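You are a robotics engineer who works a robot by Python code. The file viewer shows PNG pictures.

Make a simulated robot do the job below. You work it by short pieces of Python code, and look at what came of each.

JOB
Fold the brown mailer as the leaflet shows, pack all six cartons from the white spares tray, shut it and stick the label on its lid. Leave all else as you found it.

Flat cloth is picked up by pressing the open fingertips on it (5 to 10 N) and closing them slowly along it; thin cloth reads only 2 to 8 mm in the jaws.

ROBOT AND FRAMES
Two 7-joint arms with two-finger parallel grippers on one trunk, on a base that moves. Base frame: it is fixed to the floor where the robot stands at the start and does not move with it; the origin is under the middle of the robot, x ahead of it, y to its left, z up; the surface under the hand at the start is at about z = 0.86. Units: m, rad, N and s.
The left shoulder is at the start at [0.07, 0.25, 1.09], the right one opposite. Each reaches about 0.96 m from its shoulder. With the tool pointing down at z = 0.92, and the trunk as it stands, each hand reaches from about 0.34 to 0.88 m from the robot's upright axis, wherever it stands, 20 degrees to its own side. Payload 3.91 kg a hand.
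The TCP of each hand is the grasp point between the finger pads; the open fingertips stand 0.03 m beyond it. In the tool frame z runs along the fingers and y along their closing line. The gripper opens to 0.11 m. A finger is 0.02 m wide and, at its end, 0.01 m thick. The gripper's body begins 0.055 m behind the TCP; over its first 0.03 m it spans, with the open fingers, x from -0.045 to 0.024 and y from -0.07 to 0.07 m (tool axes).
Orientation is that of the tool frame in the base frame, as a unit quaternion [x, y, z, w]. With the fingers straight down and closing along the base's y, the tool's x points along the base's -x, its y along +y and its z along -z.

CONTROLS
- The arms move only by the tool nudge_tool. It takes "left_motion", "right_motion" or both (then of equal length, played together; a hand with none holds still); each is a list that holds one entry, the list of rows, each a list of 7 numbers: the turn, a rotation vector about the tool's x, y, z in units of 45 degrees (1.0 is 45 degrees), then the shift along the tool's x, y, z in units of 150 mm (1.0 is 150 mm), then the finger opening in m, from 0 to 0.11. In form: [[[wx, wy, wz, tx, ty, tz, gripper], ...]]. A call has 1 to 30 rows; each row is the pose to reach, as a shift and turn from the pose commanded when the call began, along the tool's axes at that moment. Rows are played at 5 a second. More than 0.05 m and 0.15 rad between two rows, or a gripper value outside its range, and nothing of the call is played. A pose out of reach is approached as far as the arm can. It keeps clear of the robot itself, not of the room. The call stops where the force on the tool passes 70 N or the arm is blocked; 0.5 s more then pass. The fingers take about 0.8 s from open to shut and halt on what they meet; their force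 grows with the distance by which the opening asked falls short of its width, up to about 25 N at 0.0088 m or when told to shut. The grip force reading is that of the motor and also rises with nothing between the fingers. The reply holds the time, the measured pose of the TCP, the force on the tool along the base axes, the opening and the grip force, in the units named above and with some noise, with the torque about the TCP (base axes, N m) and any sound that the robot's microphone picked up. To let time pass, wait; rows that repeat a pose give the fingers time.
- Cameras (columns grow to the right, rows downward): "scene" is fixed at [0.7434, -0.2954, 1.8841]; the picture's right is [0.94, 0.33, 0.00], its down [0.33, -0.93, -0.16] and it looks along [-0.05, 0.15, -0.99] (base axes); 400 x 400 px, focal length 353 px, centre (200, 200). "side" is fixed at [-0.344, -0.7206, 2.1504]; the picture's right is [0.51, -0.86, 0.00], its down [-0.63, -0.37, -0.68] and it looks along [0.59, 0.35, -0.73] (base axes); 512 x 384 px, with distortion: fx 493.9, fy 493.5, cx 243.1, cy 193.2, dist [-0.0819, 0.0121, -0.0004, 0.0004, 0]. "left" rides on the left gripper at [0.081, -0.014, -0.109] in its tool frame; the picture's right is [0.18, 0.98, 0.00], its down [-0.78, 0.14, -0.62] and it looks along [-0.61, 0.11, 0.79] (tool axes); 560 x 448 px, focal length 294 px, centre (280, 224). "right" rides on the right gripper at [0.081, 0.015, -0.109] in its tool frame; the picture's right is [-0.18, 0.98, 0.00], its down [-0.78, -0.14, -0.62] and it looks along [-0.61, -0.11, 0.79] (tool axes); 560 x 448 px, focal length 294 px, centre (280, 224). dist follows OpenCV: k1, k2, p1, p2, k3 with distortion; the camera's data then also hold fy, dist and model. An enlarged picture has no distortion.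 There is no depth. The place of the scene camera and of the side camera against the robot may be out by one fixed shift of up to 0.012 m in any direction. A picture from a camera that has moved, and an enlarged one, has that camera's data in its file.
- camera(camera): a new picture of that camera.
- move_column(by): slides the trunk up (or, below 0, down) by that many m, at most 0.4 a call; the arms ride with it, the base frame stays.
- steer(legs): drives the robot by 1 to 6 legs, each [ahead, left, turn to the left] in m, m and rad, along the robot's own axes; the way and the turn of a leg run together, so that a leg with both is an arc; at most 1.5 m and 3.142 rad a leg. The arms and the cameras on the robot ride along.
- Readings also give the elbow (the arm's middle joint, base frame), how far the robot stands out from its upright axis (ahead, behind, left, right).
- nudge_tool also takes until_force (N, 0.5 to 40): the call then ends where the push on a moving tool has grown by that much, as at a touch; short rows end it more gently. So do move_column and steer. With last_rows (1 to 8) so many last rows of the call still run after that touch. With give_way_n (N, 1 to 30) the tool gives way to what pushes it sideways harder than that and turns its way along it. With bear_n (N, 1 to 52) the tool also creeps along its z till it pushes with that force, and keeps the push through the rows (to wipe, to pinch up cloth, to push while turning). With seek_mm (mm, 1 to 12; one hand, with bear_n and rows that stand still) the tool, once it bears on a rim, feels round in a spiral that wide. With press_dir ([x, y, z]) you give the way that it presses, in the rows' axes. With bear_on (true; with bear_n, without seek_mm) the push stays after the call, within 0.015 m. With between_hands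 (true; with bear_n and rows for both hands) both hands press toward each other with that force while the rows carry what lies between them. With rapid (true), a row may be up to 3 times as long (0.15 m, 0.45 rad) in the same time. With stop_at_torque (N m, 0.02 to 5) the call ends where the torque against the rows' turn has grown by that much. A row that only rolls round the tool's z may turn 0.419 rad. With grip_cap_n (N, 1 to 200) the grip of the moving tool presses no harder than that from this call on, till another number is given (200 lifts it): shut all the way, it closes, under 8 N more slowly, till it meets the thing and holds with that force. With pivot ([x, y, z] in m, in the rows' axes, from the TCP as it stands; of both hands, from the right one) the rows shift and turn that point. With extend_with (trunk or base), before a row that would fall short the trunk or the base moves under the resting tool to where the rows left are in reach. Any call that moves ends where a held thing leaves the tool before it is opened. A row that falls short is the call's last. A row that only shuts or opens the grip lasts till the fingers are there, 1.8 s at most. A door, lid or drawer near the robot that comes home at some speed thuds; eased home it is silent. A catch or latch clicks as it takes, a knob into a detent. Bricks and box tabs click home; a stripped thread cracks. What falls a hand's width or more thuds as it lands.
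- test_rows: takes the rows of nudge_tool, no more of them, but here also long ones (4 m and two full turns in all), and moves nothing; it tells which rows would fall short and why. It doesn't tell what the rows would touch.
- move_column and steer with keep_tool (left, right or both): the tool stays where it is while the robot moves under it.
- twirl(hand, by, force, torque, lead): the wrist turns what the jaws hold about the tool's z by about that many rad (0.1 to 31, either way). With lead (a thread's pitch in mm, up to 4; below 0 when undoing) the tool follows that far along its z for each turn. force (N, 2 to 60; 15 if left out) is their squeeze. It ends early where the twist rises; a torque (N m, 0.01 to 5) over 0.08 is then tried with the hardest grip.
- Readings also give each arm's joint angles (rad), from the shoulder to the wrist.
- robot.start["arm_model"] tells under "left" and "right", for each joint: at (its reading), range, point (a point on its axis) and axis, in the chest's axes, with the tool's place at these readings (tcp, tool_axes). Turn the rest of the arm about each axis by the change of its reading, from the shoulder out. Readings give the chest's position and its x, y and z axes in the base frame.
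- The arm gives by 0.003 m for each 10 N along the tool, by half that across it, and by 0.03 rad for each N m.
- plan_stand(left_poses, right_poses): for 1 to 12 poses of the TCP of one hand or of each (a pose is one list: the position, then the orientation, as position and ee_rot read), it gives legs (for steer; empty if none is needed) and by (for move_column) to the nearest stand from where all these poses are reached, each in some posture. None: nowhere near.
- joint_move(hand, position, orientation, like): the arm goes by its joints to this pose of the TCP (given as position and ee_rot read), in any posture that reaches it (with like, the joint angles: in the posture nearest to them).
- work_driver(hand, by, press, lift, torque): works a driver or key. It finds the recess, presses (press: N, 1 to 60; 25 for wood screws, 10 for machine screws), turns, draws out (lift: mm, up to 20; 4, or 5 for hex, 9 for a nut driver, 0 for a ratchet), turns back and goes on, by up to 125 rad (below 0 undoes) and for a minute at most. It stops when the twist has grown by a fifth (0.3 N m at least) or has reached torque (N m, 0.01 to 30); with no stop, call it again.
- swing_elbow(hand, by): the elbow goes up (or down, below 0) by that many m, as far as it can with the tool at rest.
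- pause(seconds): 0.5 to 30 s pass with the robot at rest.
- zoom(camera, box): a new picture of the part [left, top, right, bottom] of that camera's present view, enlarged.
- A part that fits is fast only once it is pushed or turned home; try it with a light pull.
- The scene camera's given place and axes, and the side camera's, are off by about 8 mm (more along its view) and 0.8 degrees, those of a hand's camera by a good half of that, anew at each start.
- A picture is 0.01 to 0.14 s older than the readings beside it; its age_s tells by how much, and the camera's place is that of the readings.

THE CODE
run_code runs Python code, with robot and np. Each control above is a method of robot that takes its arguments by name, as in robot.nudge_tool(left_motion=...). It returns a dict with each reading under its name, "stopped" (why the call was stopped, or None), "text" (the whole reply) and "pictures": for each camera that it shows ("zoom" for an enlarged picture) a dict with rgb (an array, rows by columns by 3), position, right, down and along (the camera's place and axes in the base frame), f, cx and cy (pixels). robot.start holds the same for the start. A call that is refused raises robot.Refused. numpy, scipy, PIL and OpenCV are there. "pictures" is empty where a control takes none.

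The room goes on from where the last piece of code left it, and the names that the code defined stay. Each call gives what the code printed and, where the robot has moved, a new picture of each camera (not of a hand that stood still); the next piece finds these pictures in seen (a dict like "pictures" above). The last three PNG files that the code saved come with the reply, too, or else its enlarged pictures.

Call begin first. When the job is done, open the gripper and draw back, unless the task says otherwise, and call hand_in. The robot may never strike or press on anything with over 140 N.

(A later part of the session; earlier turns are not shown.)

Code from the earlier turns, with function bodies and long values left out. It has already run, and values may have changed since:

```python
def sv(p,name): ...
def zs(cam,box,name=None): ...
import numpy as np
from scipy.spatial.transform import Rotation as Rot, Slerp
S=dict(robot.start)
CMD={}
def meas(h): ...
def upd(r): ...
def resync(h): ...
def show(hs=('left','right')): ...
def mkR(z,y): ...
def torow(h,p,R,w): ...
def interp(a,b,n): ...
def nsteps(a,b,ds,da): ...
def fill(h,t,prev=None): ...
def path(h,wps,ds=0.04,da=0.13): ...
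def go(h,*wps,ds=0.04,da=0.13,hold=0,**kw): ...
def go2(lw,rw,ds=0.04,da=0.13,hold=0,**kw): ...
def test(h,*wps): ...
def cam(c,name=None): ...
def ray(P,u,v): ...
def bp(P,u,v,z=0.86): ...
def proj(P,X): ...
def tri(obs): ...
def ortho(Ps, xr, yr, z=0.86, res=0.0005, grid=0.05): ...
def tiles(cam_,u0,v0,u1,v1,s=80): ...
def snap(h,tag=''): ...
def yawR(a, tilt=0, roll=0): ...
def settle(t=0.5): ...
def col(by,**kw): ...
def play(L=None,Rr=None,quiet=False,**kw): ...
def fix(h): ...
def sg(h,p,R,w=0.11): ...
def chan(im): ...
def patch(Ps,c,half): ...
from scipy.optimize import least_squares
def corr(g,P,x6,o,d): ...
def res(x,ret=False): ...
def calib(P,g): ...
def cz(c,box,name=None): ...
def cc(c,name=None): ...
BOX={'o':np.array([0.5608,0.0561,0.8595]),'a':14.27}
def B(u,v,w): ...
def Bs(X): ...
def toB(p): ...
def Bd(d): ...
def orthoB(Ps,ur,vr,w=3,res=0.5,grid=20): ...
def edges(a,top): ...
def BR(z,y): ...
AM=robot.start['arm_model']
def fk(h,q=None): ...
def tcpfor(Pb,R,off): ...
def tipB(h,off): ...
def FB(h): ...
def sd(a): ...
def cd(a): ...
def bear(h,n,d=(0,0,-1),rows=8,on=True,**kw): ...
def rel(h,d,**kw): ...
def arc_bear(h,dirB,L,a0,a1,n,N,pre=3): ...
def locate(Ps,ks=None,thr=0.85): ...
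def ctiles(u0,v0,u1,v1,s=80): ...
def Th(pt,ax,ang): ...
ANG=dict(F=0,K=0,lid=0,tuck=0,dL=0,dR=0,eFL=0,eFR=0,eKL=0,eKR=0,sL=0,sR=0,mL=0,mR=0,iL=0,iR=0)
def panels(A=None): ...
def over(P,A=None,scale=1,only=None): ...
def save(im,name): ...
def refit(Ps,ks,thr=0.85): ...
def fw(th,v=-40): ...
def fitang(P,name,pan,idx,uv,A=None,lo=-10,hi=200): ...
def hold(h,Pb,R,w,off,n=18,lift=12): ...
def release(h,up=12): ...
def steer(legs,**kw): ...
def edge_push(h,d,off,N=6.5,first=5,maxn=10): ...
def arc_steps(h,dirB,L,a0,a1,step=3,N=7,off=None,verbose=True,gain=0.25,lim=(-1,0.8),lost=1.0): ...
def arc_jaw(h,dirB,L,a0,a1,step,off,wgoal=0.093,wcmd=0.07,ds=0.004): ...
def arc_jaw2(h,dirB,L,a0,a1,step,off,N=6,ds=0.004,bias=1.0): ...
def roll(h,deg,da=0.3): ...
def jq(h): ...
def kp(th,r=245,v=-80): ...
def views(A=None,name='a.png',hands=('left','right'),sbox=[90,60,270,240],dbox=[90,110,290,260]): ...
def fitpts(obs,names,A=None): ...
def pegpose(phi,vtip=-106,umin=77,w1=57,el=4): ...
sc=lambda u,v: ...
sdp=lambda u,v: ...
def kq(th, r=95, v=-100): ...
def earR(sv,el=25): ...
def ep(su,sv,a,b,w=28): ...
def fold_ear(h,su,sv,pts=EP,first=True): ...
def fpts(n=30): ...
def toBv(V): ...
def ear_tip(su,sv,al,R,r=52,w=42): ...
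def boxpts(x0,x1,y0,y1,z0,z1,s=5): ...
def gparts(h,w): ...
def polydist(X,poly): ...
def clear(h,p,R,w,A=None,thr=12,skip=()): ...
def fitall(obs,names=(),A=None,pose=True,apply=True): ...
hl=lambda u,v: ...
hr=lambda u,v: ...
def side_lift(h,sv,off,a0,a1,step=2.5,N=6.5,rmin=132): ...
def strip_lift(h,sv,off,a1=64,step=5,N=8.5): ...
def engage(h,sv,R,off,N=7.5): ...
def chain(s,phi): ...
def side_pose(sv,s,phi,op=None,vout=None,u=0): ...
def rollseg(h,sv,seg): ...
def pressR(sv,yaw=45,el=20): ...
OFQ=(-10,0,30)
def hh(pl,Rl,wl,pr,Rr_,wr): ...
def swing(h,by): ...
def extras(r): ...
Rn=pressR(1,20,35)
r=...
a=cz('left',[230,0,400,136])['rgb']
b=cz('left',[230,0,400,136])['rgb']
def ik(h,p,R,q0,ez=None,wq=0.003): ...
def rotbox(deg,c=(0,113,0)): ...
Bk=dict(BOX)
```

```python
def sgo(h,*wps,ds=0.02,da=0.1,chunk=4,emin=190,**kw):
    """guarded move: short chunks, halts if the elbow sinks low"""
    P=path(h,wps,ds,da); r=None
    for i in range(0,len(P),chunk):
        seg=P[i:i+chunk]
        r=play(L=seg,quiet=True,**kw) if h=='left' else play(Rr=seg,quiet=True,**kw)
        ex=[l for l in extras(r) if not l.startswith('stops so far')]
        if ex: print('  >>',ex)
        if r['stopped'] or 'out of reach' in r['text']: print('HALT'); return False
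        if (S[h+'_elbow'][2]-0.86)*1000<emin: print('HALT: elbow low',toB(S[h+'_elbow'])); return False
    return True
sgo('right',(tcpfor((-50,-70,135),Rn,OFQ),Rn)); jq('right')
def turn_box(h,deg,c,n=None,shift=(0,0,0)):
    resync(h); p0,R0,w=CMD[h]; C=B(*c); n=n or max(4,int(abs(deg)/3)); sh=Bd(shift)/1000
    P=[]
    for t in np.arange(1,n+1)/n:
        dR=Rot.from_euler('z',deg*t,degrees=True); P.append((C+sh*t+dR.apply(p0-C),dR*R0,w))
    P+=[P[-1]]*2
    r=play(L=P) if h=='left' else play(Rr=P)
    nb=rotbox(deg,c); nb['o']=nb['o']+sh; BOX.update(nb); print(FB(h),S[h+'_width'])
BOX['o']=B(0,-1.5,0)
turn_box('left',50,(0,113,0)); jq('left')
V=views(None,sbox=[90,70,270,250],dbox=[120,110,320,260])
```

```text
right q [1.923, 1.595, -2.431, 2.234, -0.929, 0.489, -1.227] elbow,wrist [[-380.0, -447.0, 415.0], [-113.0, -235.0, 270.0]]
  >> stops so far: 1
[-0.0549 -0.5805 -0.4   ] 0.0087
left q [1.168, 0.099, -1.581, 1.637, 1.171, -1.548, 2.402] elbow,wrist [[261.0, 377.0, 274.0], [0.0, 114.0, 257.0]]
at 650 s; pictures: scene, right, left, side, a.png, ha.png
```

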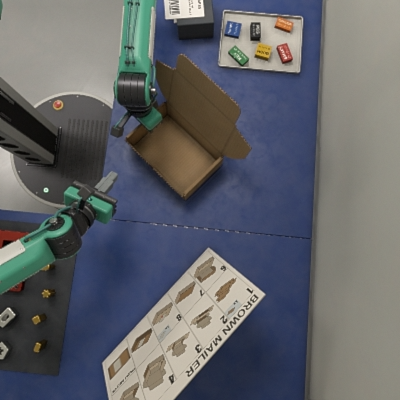

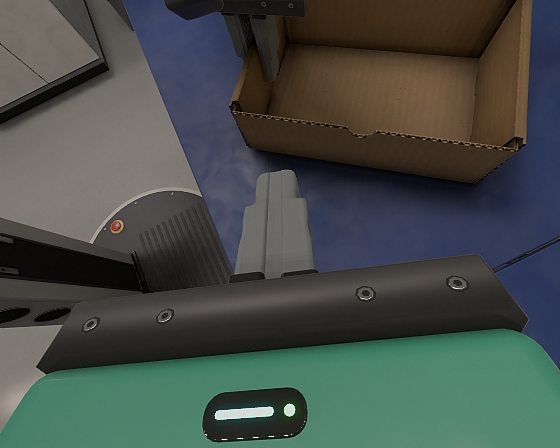

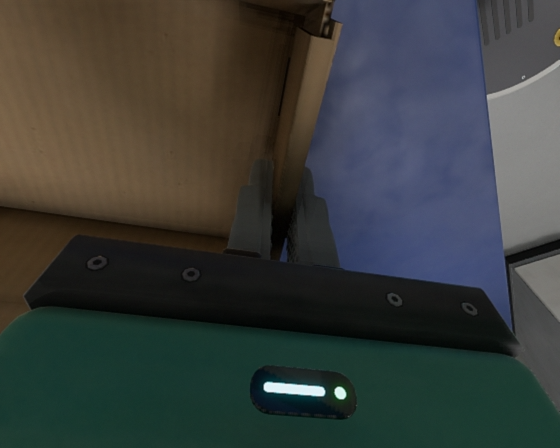

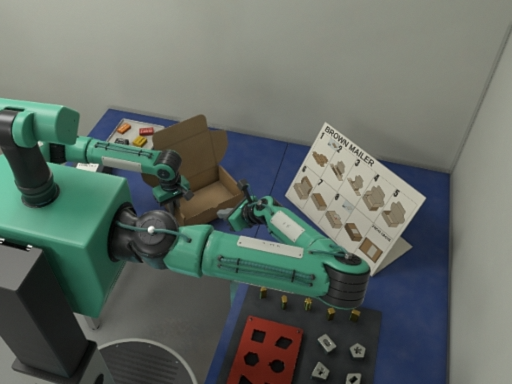

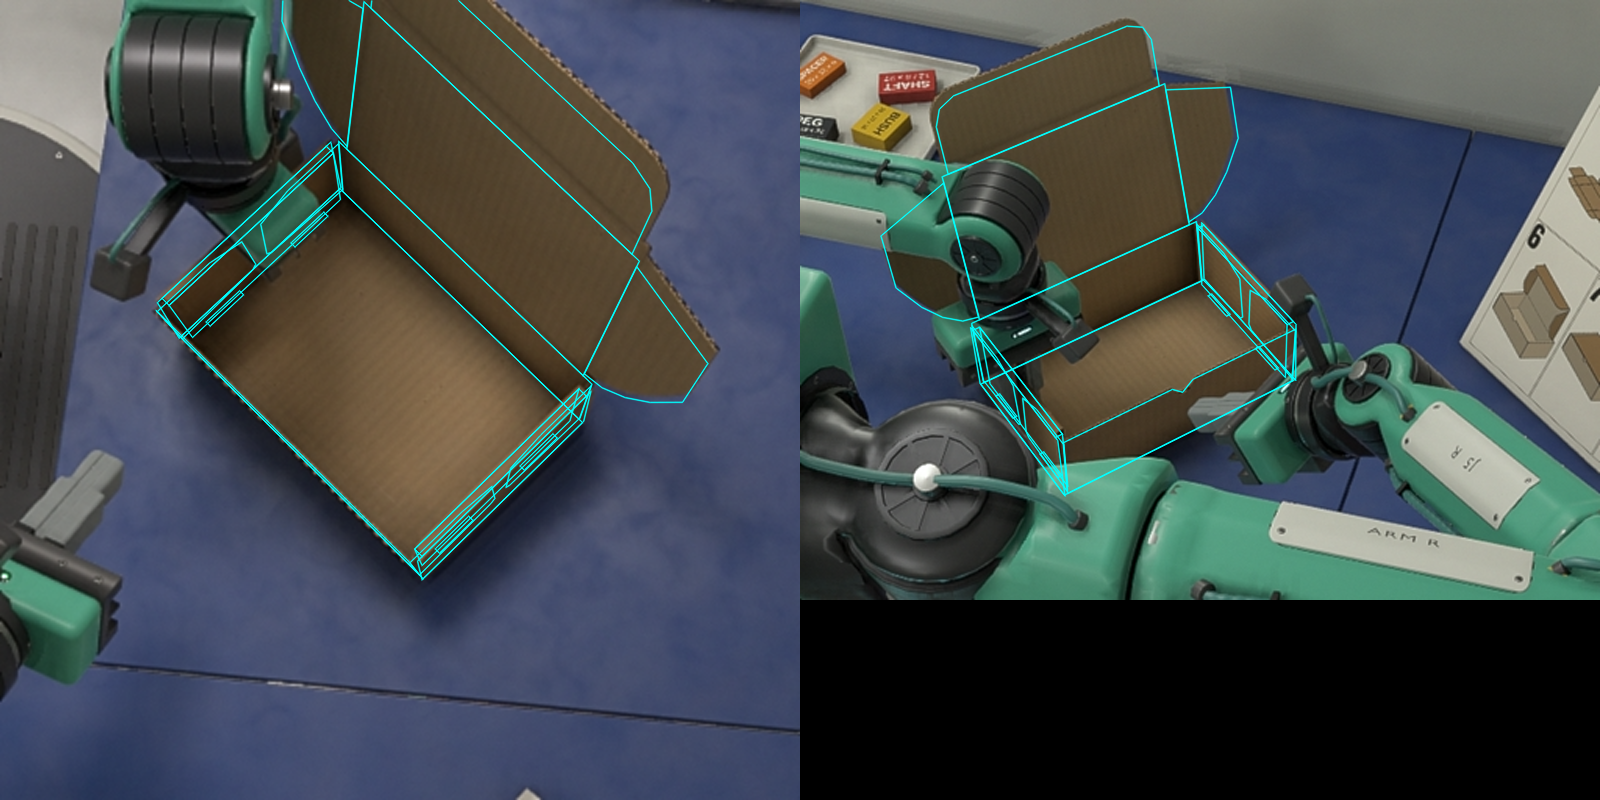

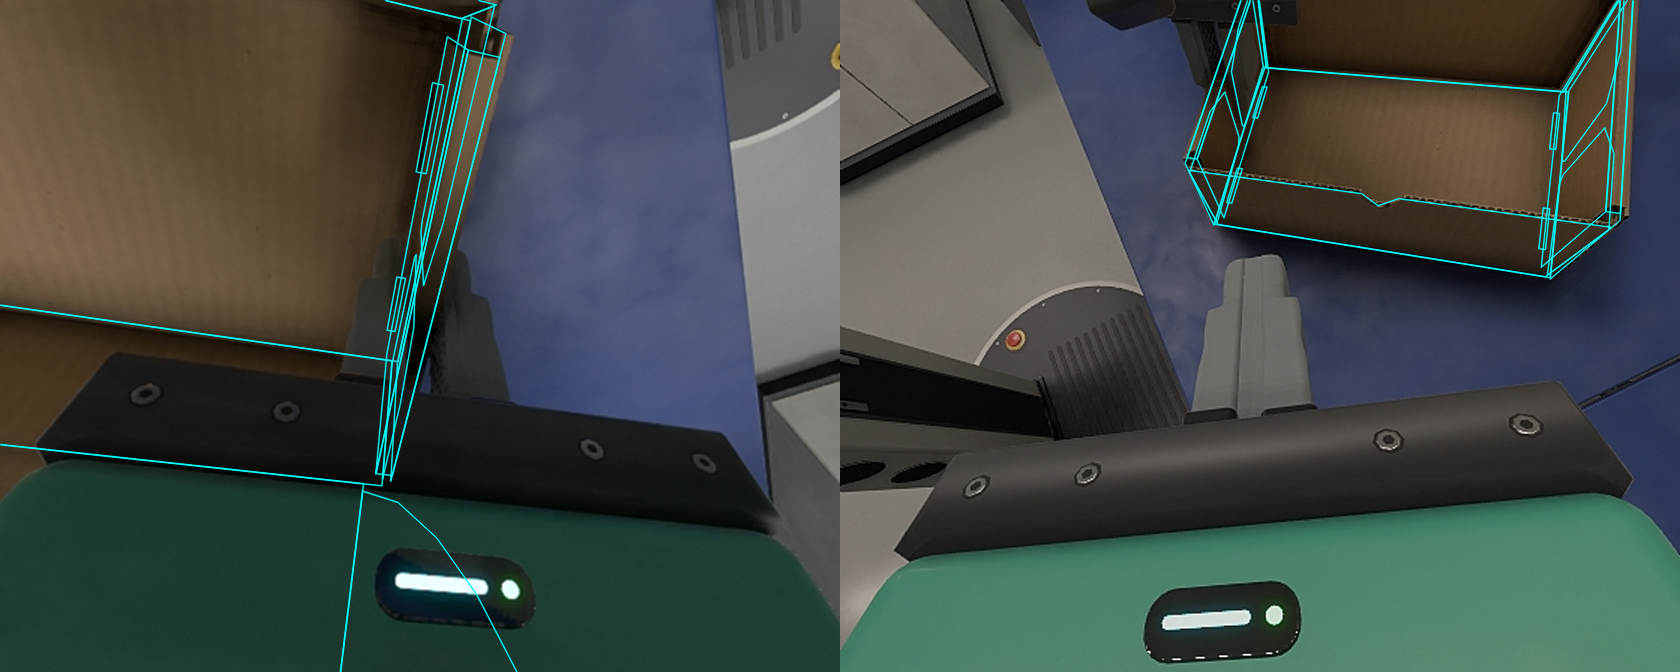

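```python
print(BOX, ANG, OFQ)
show()
```

```text
{'o': array([ 0.5785, -0.0241,  0.8595]), 'a': np.float64(64.43985108464412)} {'F': 86, 'K': 86, 'lid': -8, 'tuck': 1, 'dL': 0, 'dR': 0, 'eFL': 90, 'eFR': 90, 'eKL': 90, 'eKR': 90, 'sL': 90, 'sR': 90, 'mL': 90, 'mR': 90, 'iL': 90, 'iR': 90} (-10, 0, 30)
left p [0.4783 0.025  0.9237] z [-0.007  0.    -1.   ] y [-0.902  0.432  0.007] F [0.5, -0.3, -0.4] w 0.0087 g 14.3 err [ 1.2  0.9 -0.4] aerr 0.2
right p [ 0.4731 -0.1823  1.0185] z [ 0.075  0.814 -0.576] y [ 0.996 -0.092 -0.   ] F [-0.2, -0.4, 0.6] w 0.0 g 18.3 err [ 1.5 -0.  -1.4] aerr 0.3
at 650 s; pictures: none, as the robot has not moved
```

```python
V=views(ANG,'a.png')
RQ=pressR(1,50,14)
pl,Rl=meas('left')
print('tip now',tipB('right',OFQ), 'elbow',toB(S['right_elbow']), S['right_elbow'])
for t in [(-110,60,100),(-75,85,92),(-52,110,86),(-52,110,74)]:
    p=tcpfor(t,RQ,OFQ)
    print(t,hh(pl,Rl,0.0087,p,RQ,0.0),clear('right',p,RQ,0.0,ANG))
test('right',*[(tcpfor(t,RQ,OFQ),RQ,0.0) for t in [(-110,60,100),(-75,85,92),(-52,110,86),(-52,110,74)]])
jq()
```

```text
tip now [-170.6304   33.295   133.5352] elbow [-666.032    45.6909  418.5   ] [0.2499, -0.6052, 1.278]
(-110, 60, 100) [] []
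(-75, 85, 92) [] []
(-52, 110, 86) ['Lfing-Rfing 33', 'Lbody-Rfing 24', 'Lcam-Rbody 24'] ['fing-sL 11', 'fing-mL 11', 'fing-iL 11']
(-52, 110, 74) ['Lfing-Rfing 33', 'Lbody-Rfing 32', 'Lcam-Rcam 33'] ['fing-F 5', 'fing-eFL 2', 'fing-sL -1', 'fing-mL -1', 'fing-iL -1', 'body-F 7']
every row is in reach
Traceback (most recent call last):
  File "code98", line 9, in <module>
    jq()
    ~~^^
TypeError: jq() missing 1 required positional argument: 'h'
at 650 s; pictures: scene, side, a.png, ha.png
```

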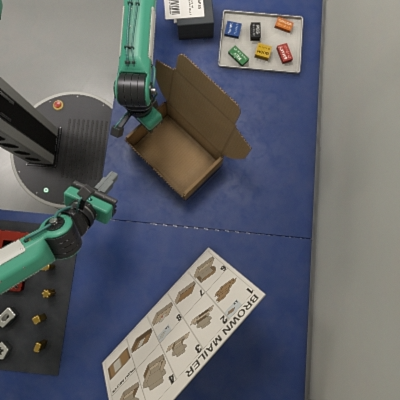

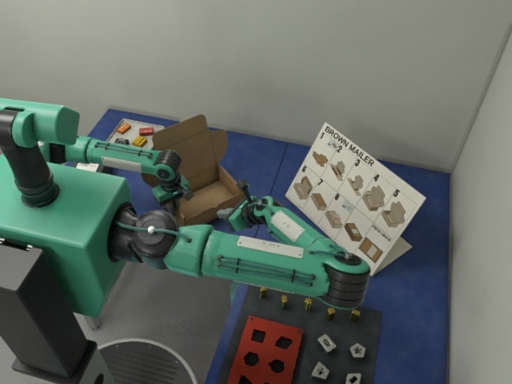

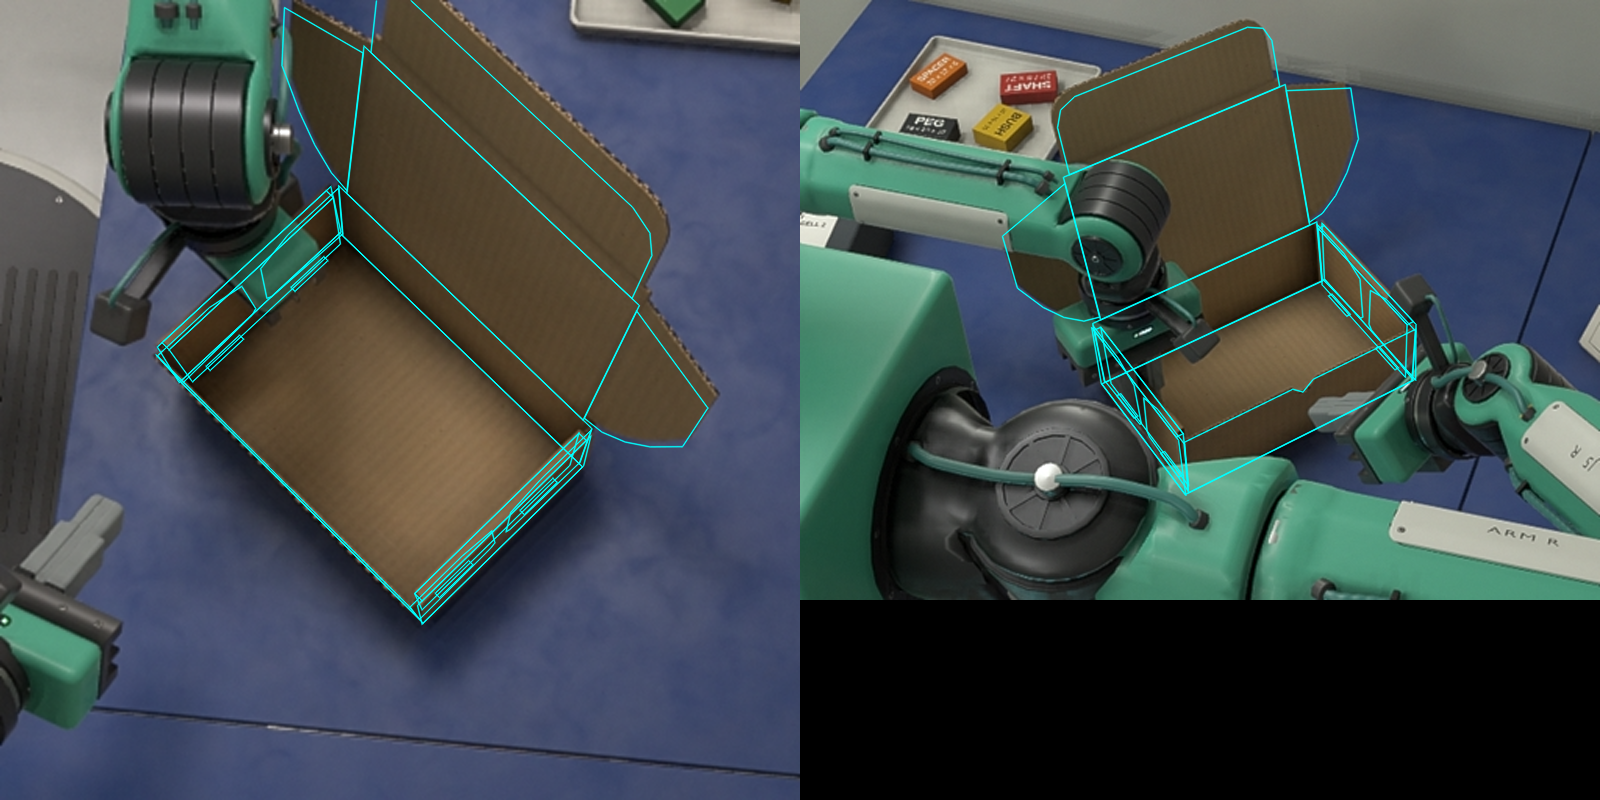

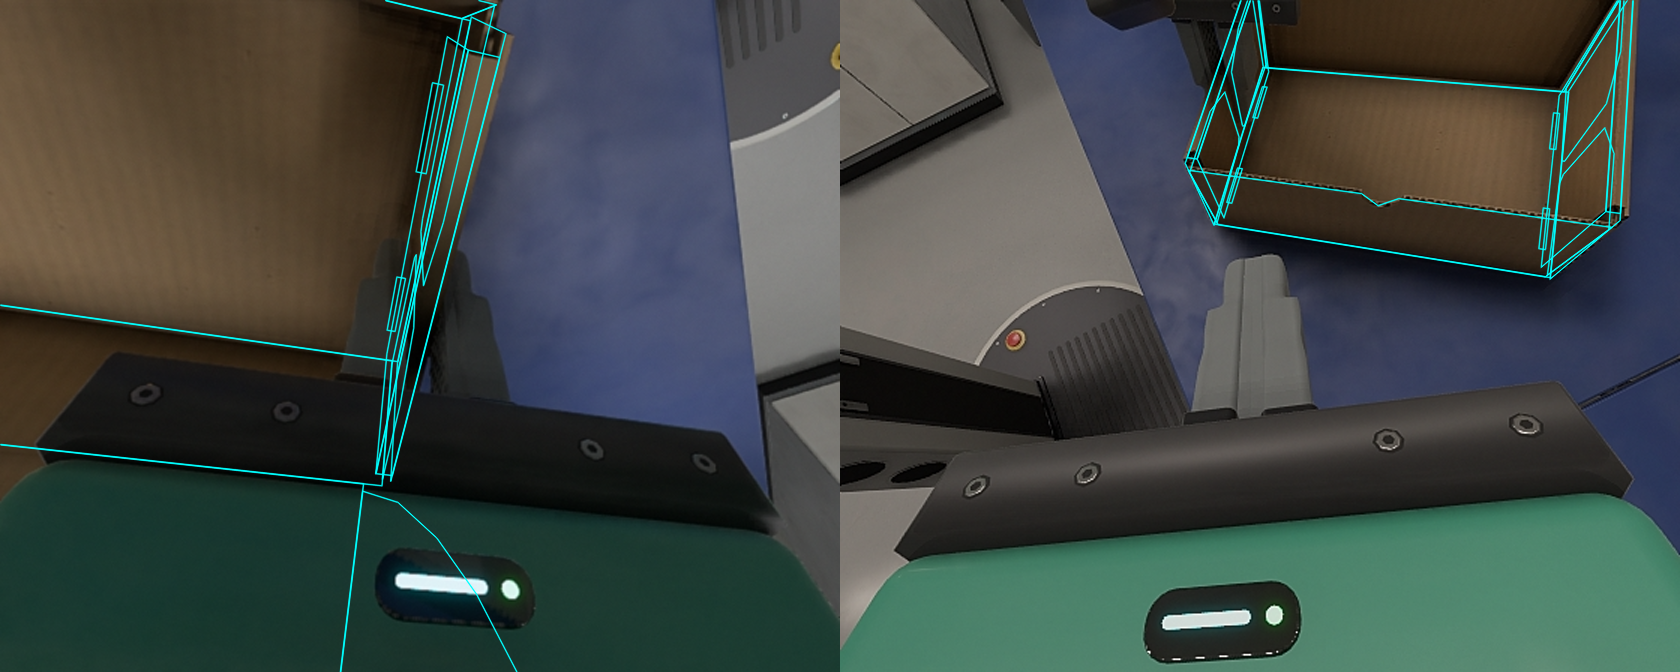

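```python
go('left',(None,None,0.0),hold=6,grip_cap_n=5)
ok=sgo('right',(tcpfor((-130,50,115),RQ,OFQ),RQ,0.0),(tcpfor((-100,70,102),RQ,OFQ),RQ,0.0),(tcpfor((-75,90,95),RQ,OFQ),RQ,0.0))
print(ok); show(); print(tipB('right',OFQ),toB(S['right_elbow'])); jq('right')
V=views(ANG,'a.png')
```

```text
>> stops so far: 1
True
left p [0.4785 0.0243 0.9244] z [-0.005 -0.003 -1.   ] y [-0.902  0.432  0.003] F [-0.3, -0.1, -1.2] w 0.0091 g 5.2 err [1.4 0.2 0.3] aerr 0.2
right p [ 0.4696 -0.0803  0.9715] z [-0.242  0.94  -0.239] y [ 0.969  0.249 -0.003] F [-0.2, -0.1, 0.3] w 0.0 g 18.2 err [-2.  -1.6  0. ] aerr 0.3
[-77.2449  91.1792  95.1241] [-540.6743  -44.4437  373.5   ]
right q [1.379, 1.183, -2.1, 1.969, 0.021, 0.668, -2.257] elbow,wrist [[-542.0, -48.0, 375.0], [-241.0, -44.0, 158.0]]
at 656 s; pictures: scene, right, side, a.png, ha.png
```

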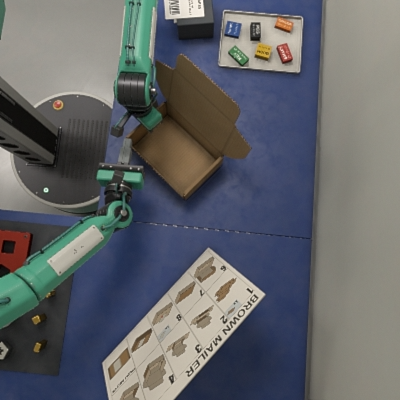

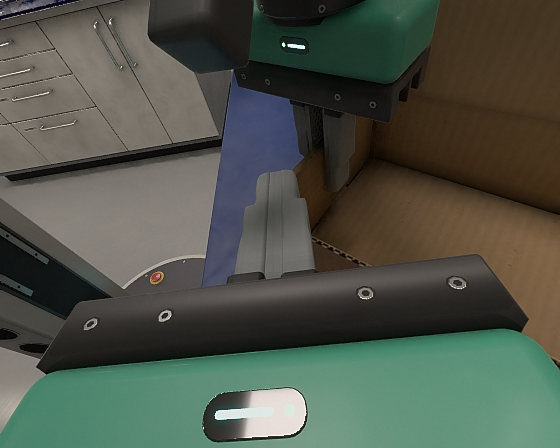

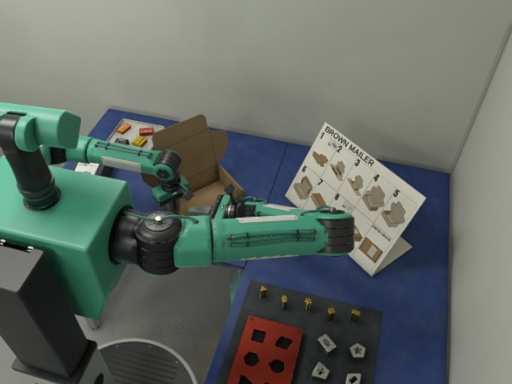

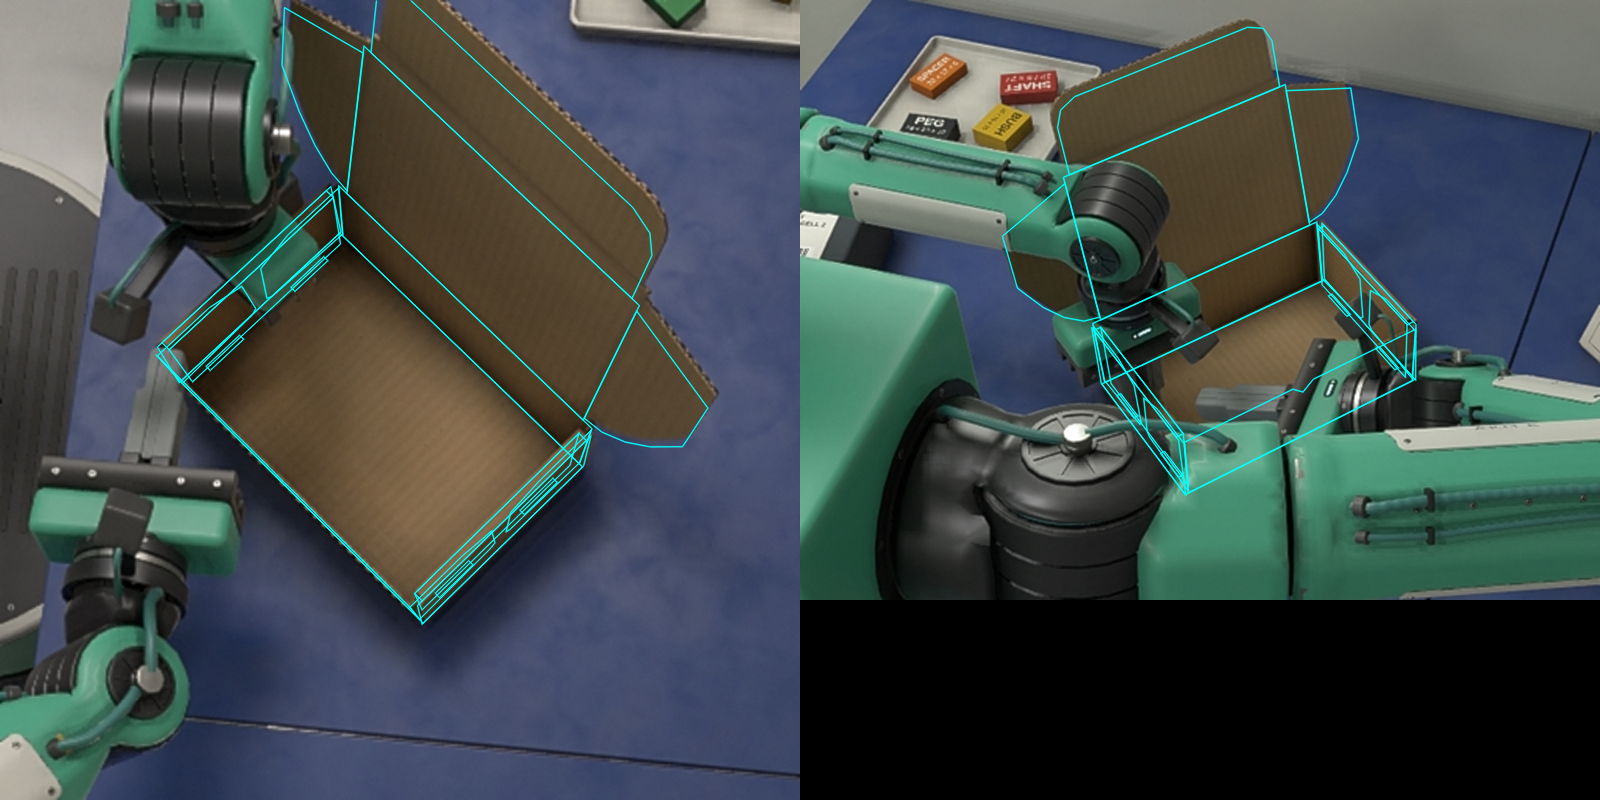

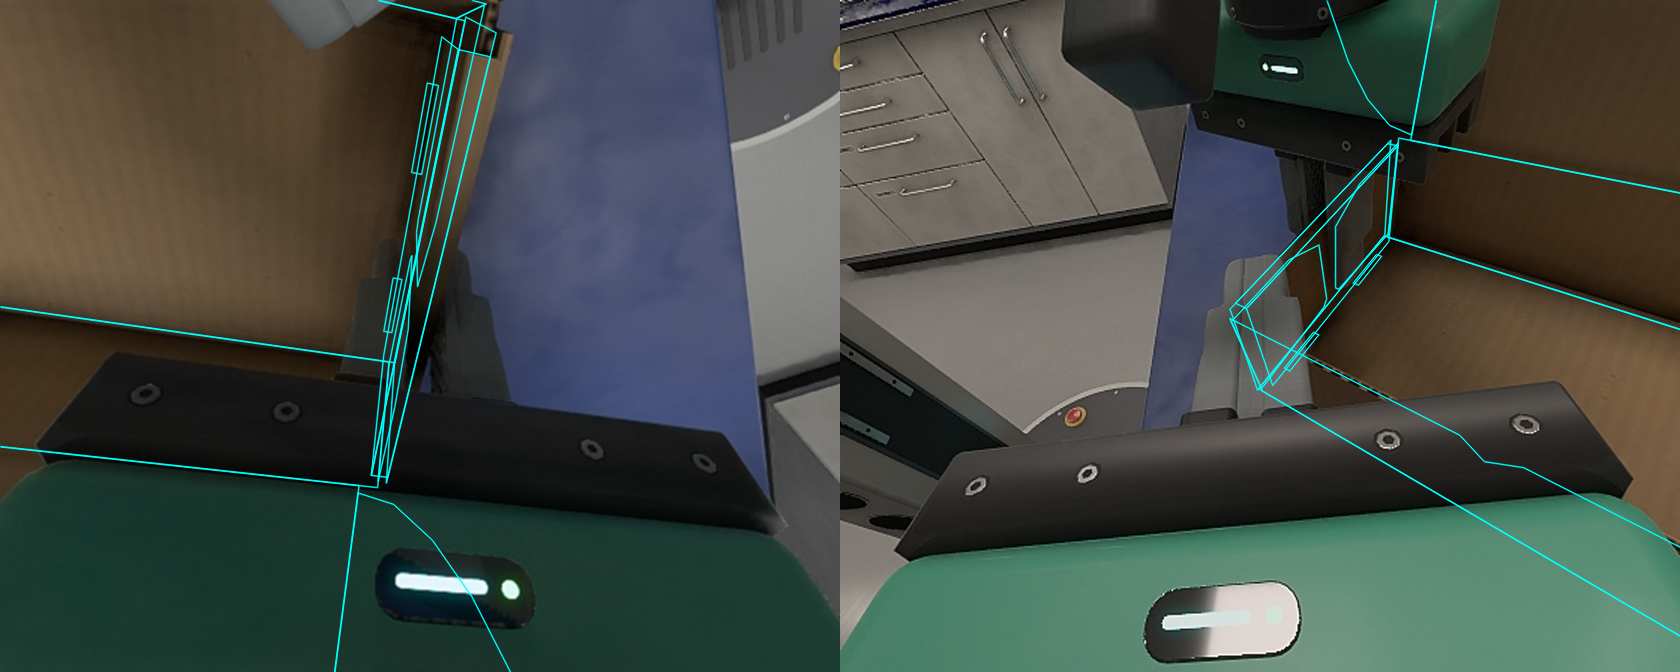

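```python
ok=sgo('right',(tcpfor((-52,111,87),RQ,OFQ),RQ,0.0),ds=0.012)
go('right',(None,None,0.0),hold=2)
print(tipB('right',OFQ),FB('right'))
r=rel('right',(0,0,-12),until_force=5,ds=0.001)
print(extras(r),tipB('right',OFQ),FB('right'),FB('left'))
V=views(ANG,'a.png')
```

```text
>> stops so far: 1
[-52.7308 109.2865  86.4498] [ 0.3216  0.4864 -0.3   ]
  >> stops so far: 1 | stopped in row 12 (right hand): the force on the tool changed by as much as was asked; the commanded pose now lies on the row's line, as far along as the tool got
STOPPED stopped in row 12 (right hand): the force on the tool changed by as much as was asked; the commanded pose now lies on the row's line, as far along as the tool got
['stops so far: 1', "stopped in row 12 (right hand): the force on the tool changed by as much as was asked; the commanded pose now lies on the row's line, as far along as the tool got"] [-52.1039 109.8746  76.0034] [-0.9767  0.4197  0.9   ] [ 0.706  -0.5491 -0.8   ]
at 661 s; pictures: scene, right, side, a.png, ha.png
```

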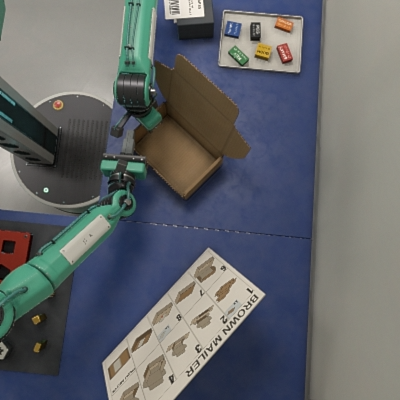

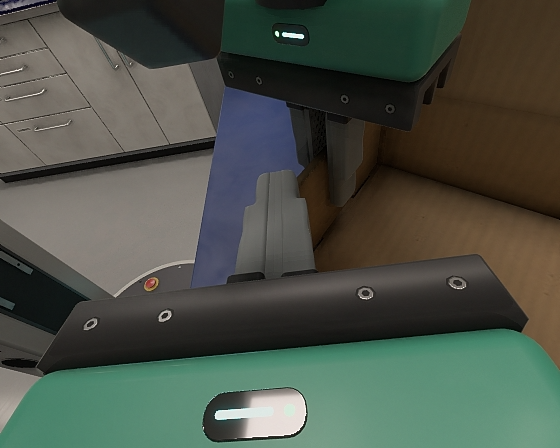

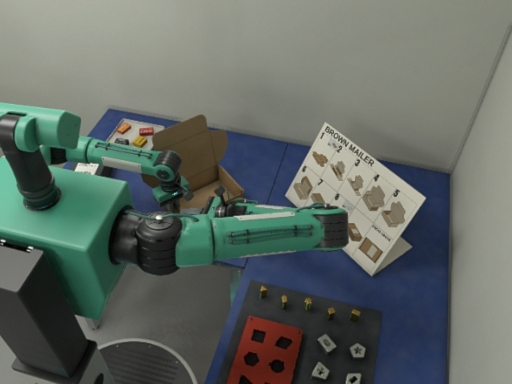

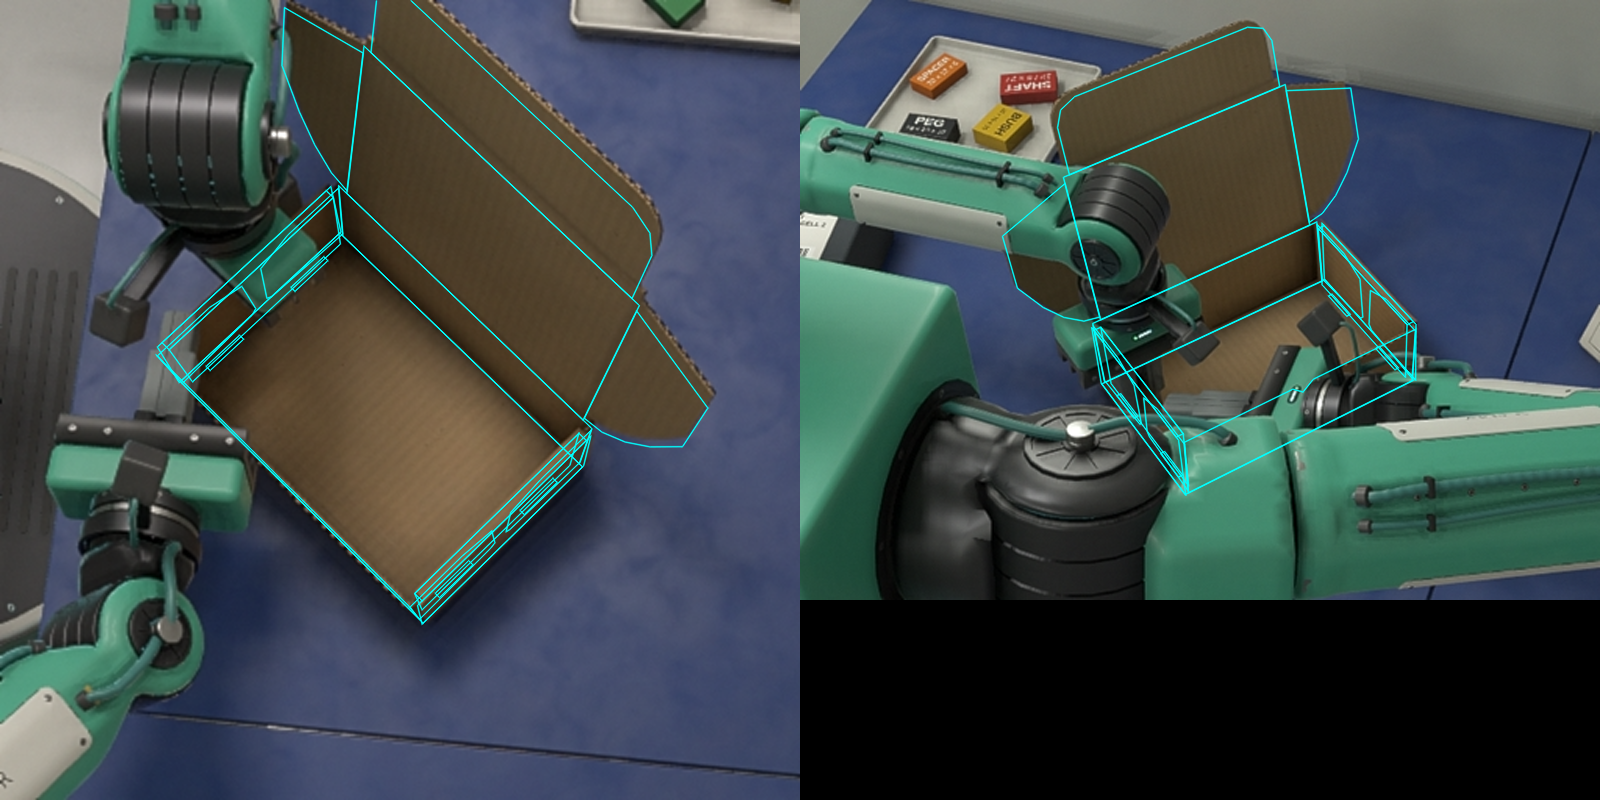

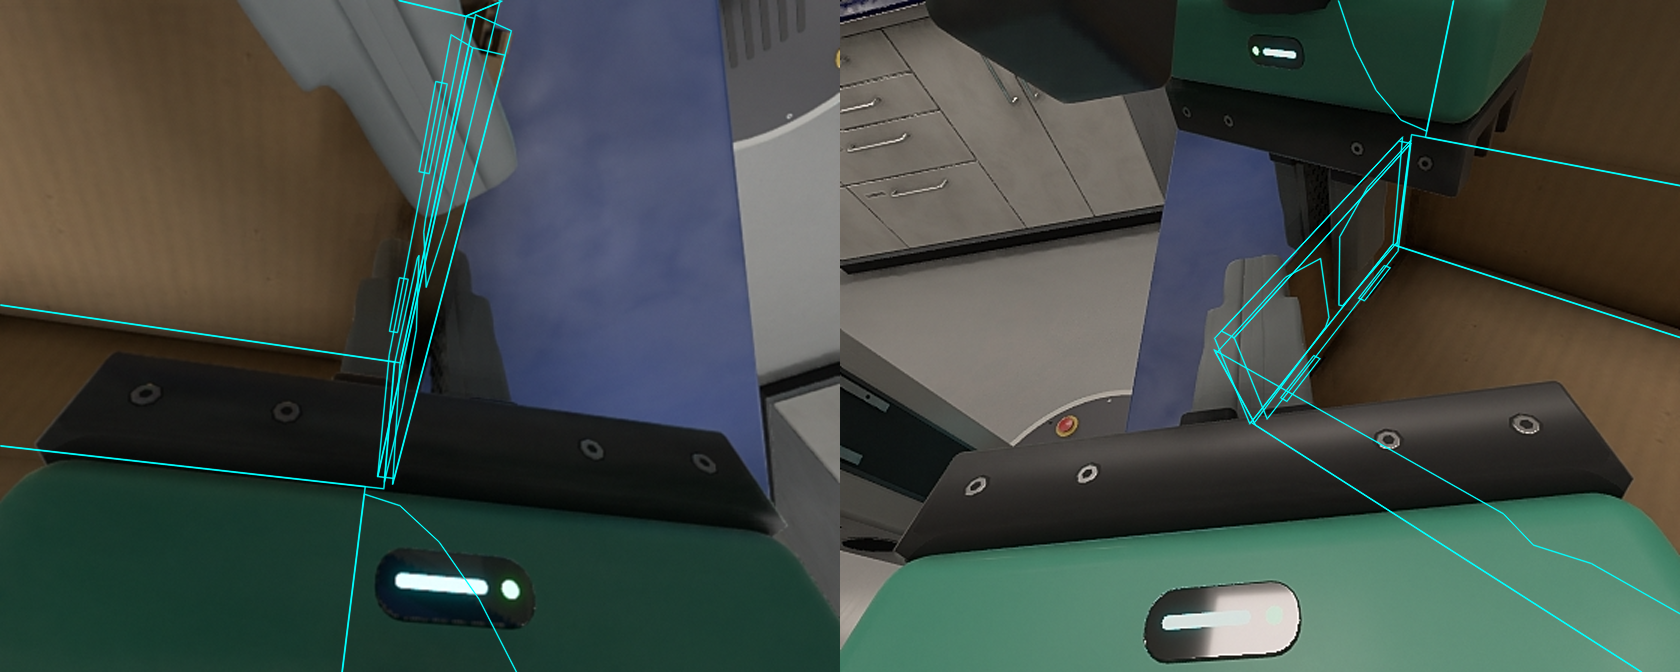

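```python
for i in range(6):
    r=rel('right',(0,0,-1.6),hold=2,quiet=True)
    ex=[l for l in extras(r) if not l.startswith('stops so far')]
    f=FB('right')
    print(i,ex,tipB('right',OFQ).round(1),f.round(1),FB('left').round(1),S['left_width'])
    if any('click' in l for l in ex) or np.linalg.norm(f)>24: break
```

```text
0 [] [-52.2 109.9  75.7] [-0.9 -0.1  3.4] [ 0.8 -0.1  0.1] 0.0091
1 [] [-52.6 111.   76.7] [-0.3  1.7  9.1] [ 0.5 -2.1 -1.8] 0.0092
2 [] [-51.3 112.3  76.1] [ 0.7 -0.5 11.1] [ 2.2 -1.2 -2.8] 0.0091
3 [] [-51.5 111.8  75. ] [ 0.   1.8 14.5] [ 2.2 -2.1 -4.2] 0.0093
4 ['heard: click, click'] [-51.3 111.7  74.6] [ 0.6  0.5 17.7] [ 2.  -0.9 -4.2] 0.0093
at 665 s; pictures: scene, side
```

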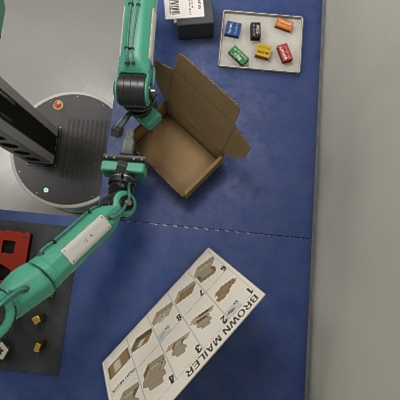

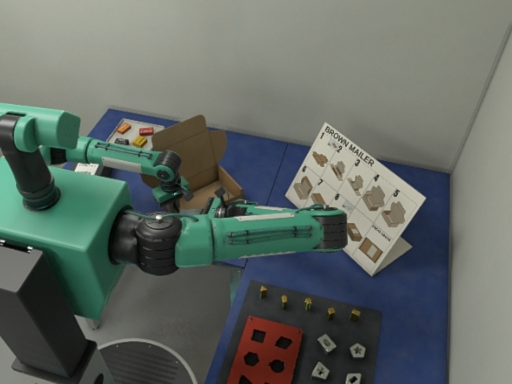

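```python
resync('right')
rel('right',(0,0,14),ds=0.005)
ok=sgo('right',(tcpfor((-100,70,104),RQ,OFQ),RQ,0.0),(tcpfor((-150,30,130),RQ,OFQ),RQ,0.0))
go('left',(None,None,0.04),hold=5,grip_cap_n=200)
show()
V=views(ANG,'a.png')
```

```text
>> stops so far: 1
  >> stops so far: 1
left p [0.4774 0.0255 0.9218] z [-0.003  0.001 -1.   ] y [-0.902  0.432  0.003] F [-0.3, 0.0, 0.3] w 0.0399 g 0.1 err [ 0.3  1.4 -2.3] aerr 0.3
right p [ 0.492  -0.1726  1.0013] z [-0.239  0.936 -0.259] y [ 0.969  0.247 -0.001] F [-0.8, 0.7, -0.1] w 0.0 g 18.8 err [-1.4 -0.3 -5.2] aerr 1.0
at 670 s; pictures: scene, right, left, side, a.png, ha.png
```

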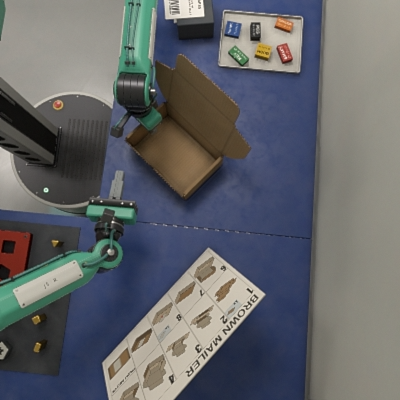

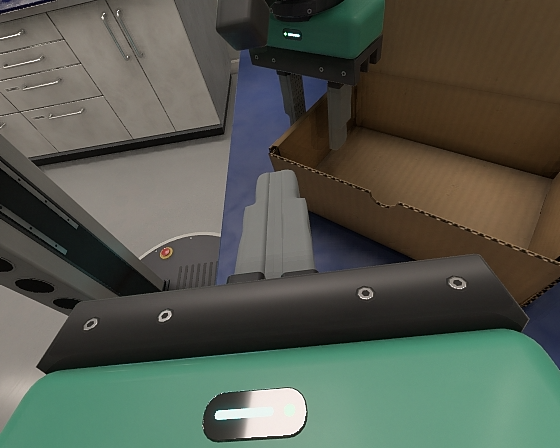

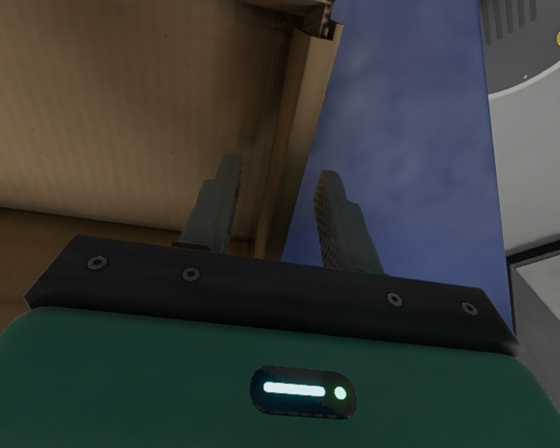

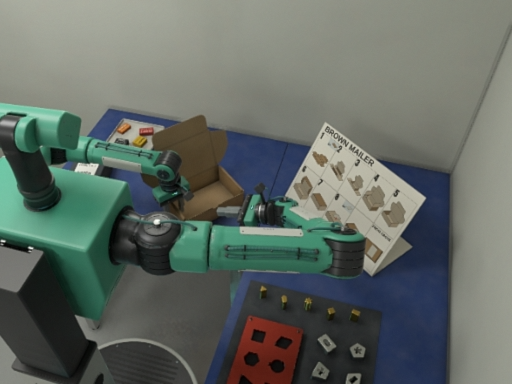

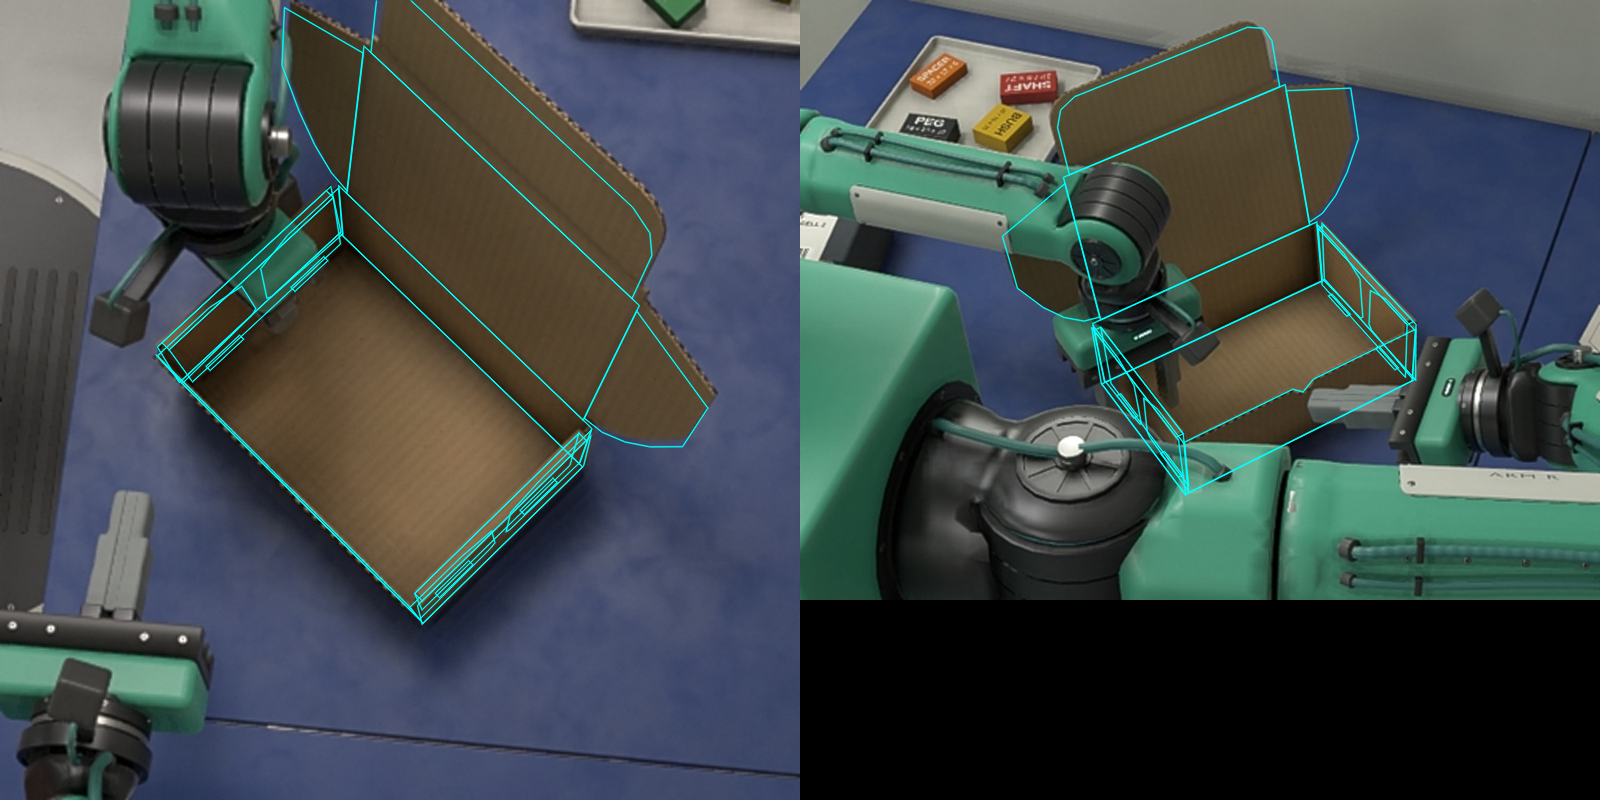

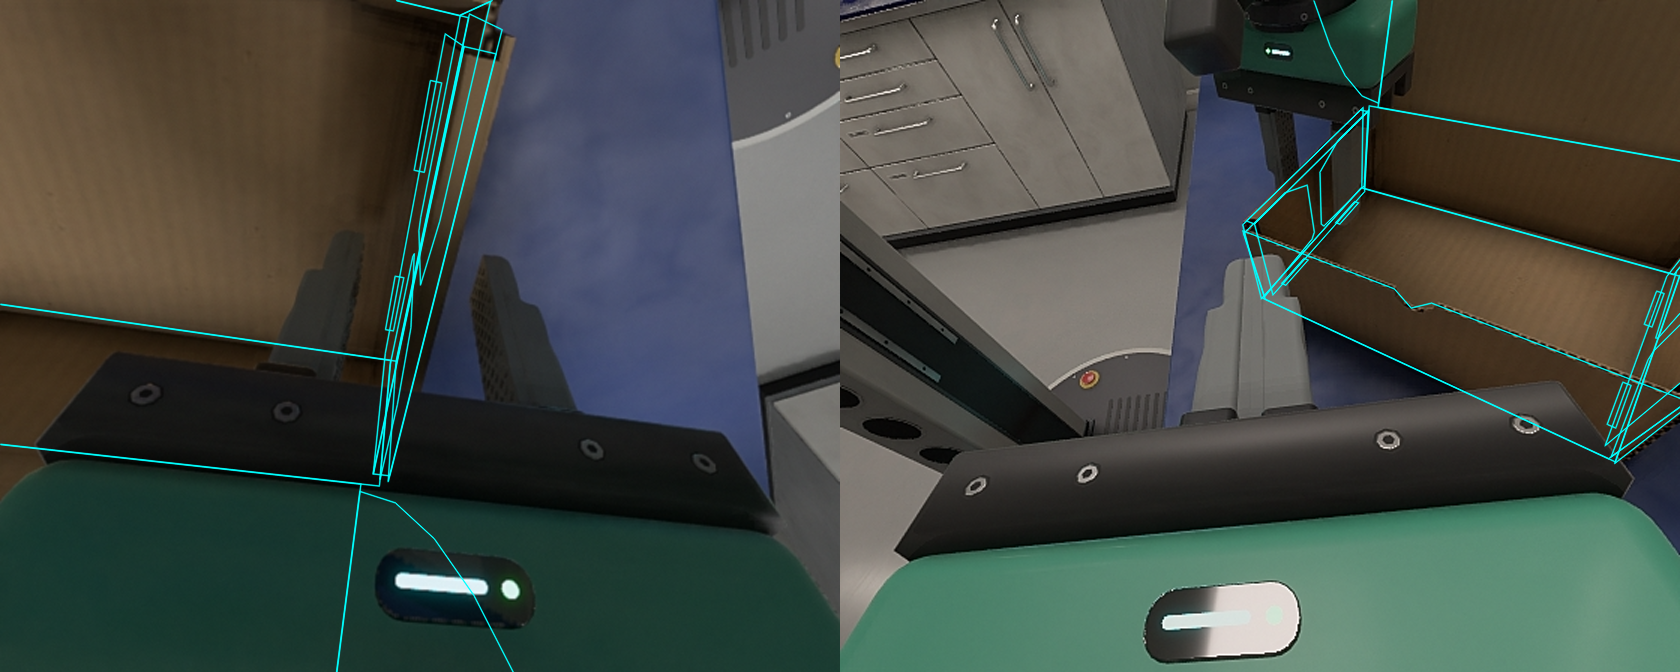

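```python
Z=cz('side',[280,115,430,280],'leaf.png')
```

```text
at 670 s; pictures: leaf.png
```

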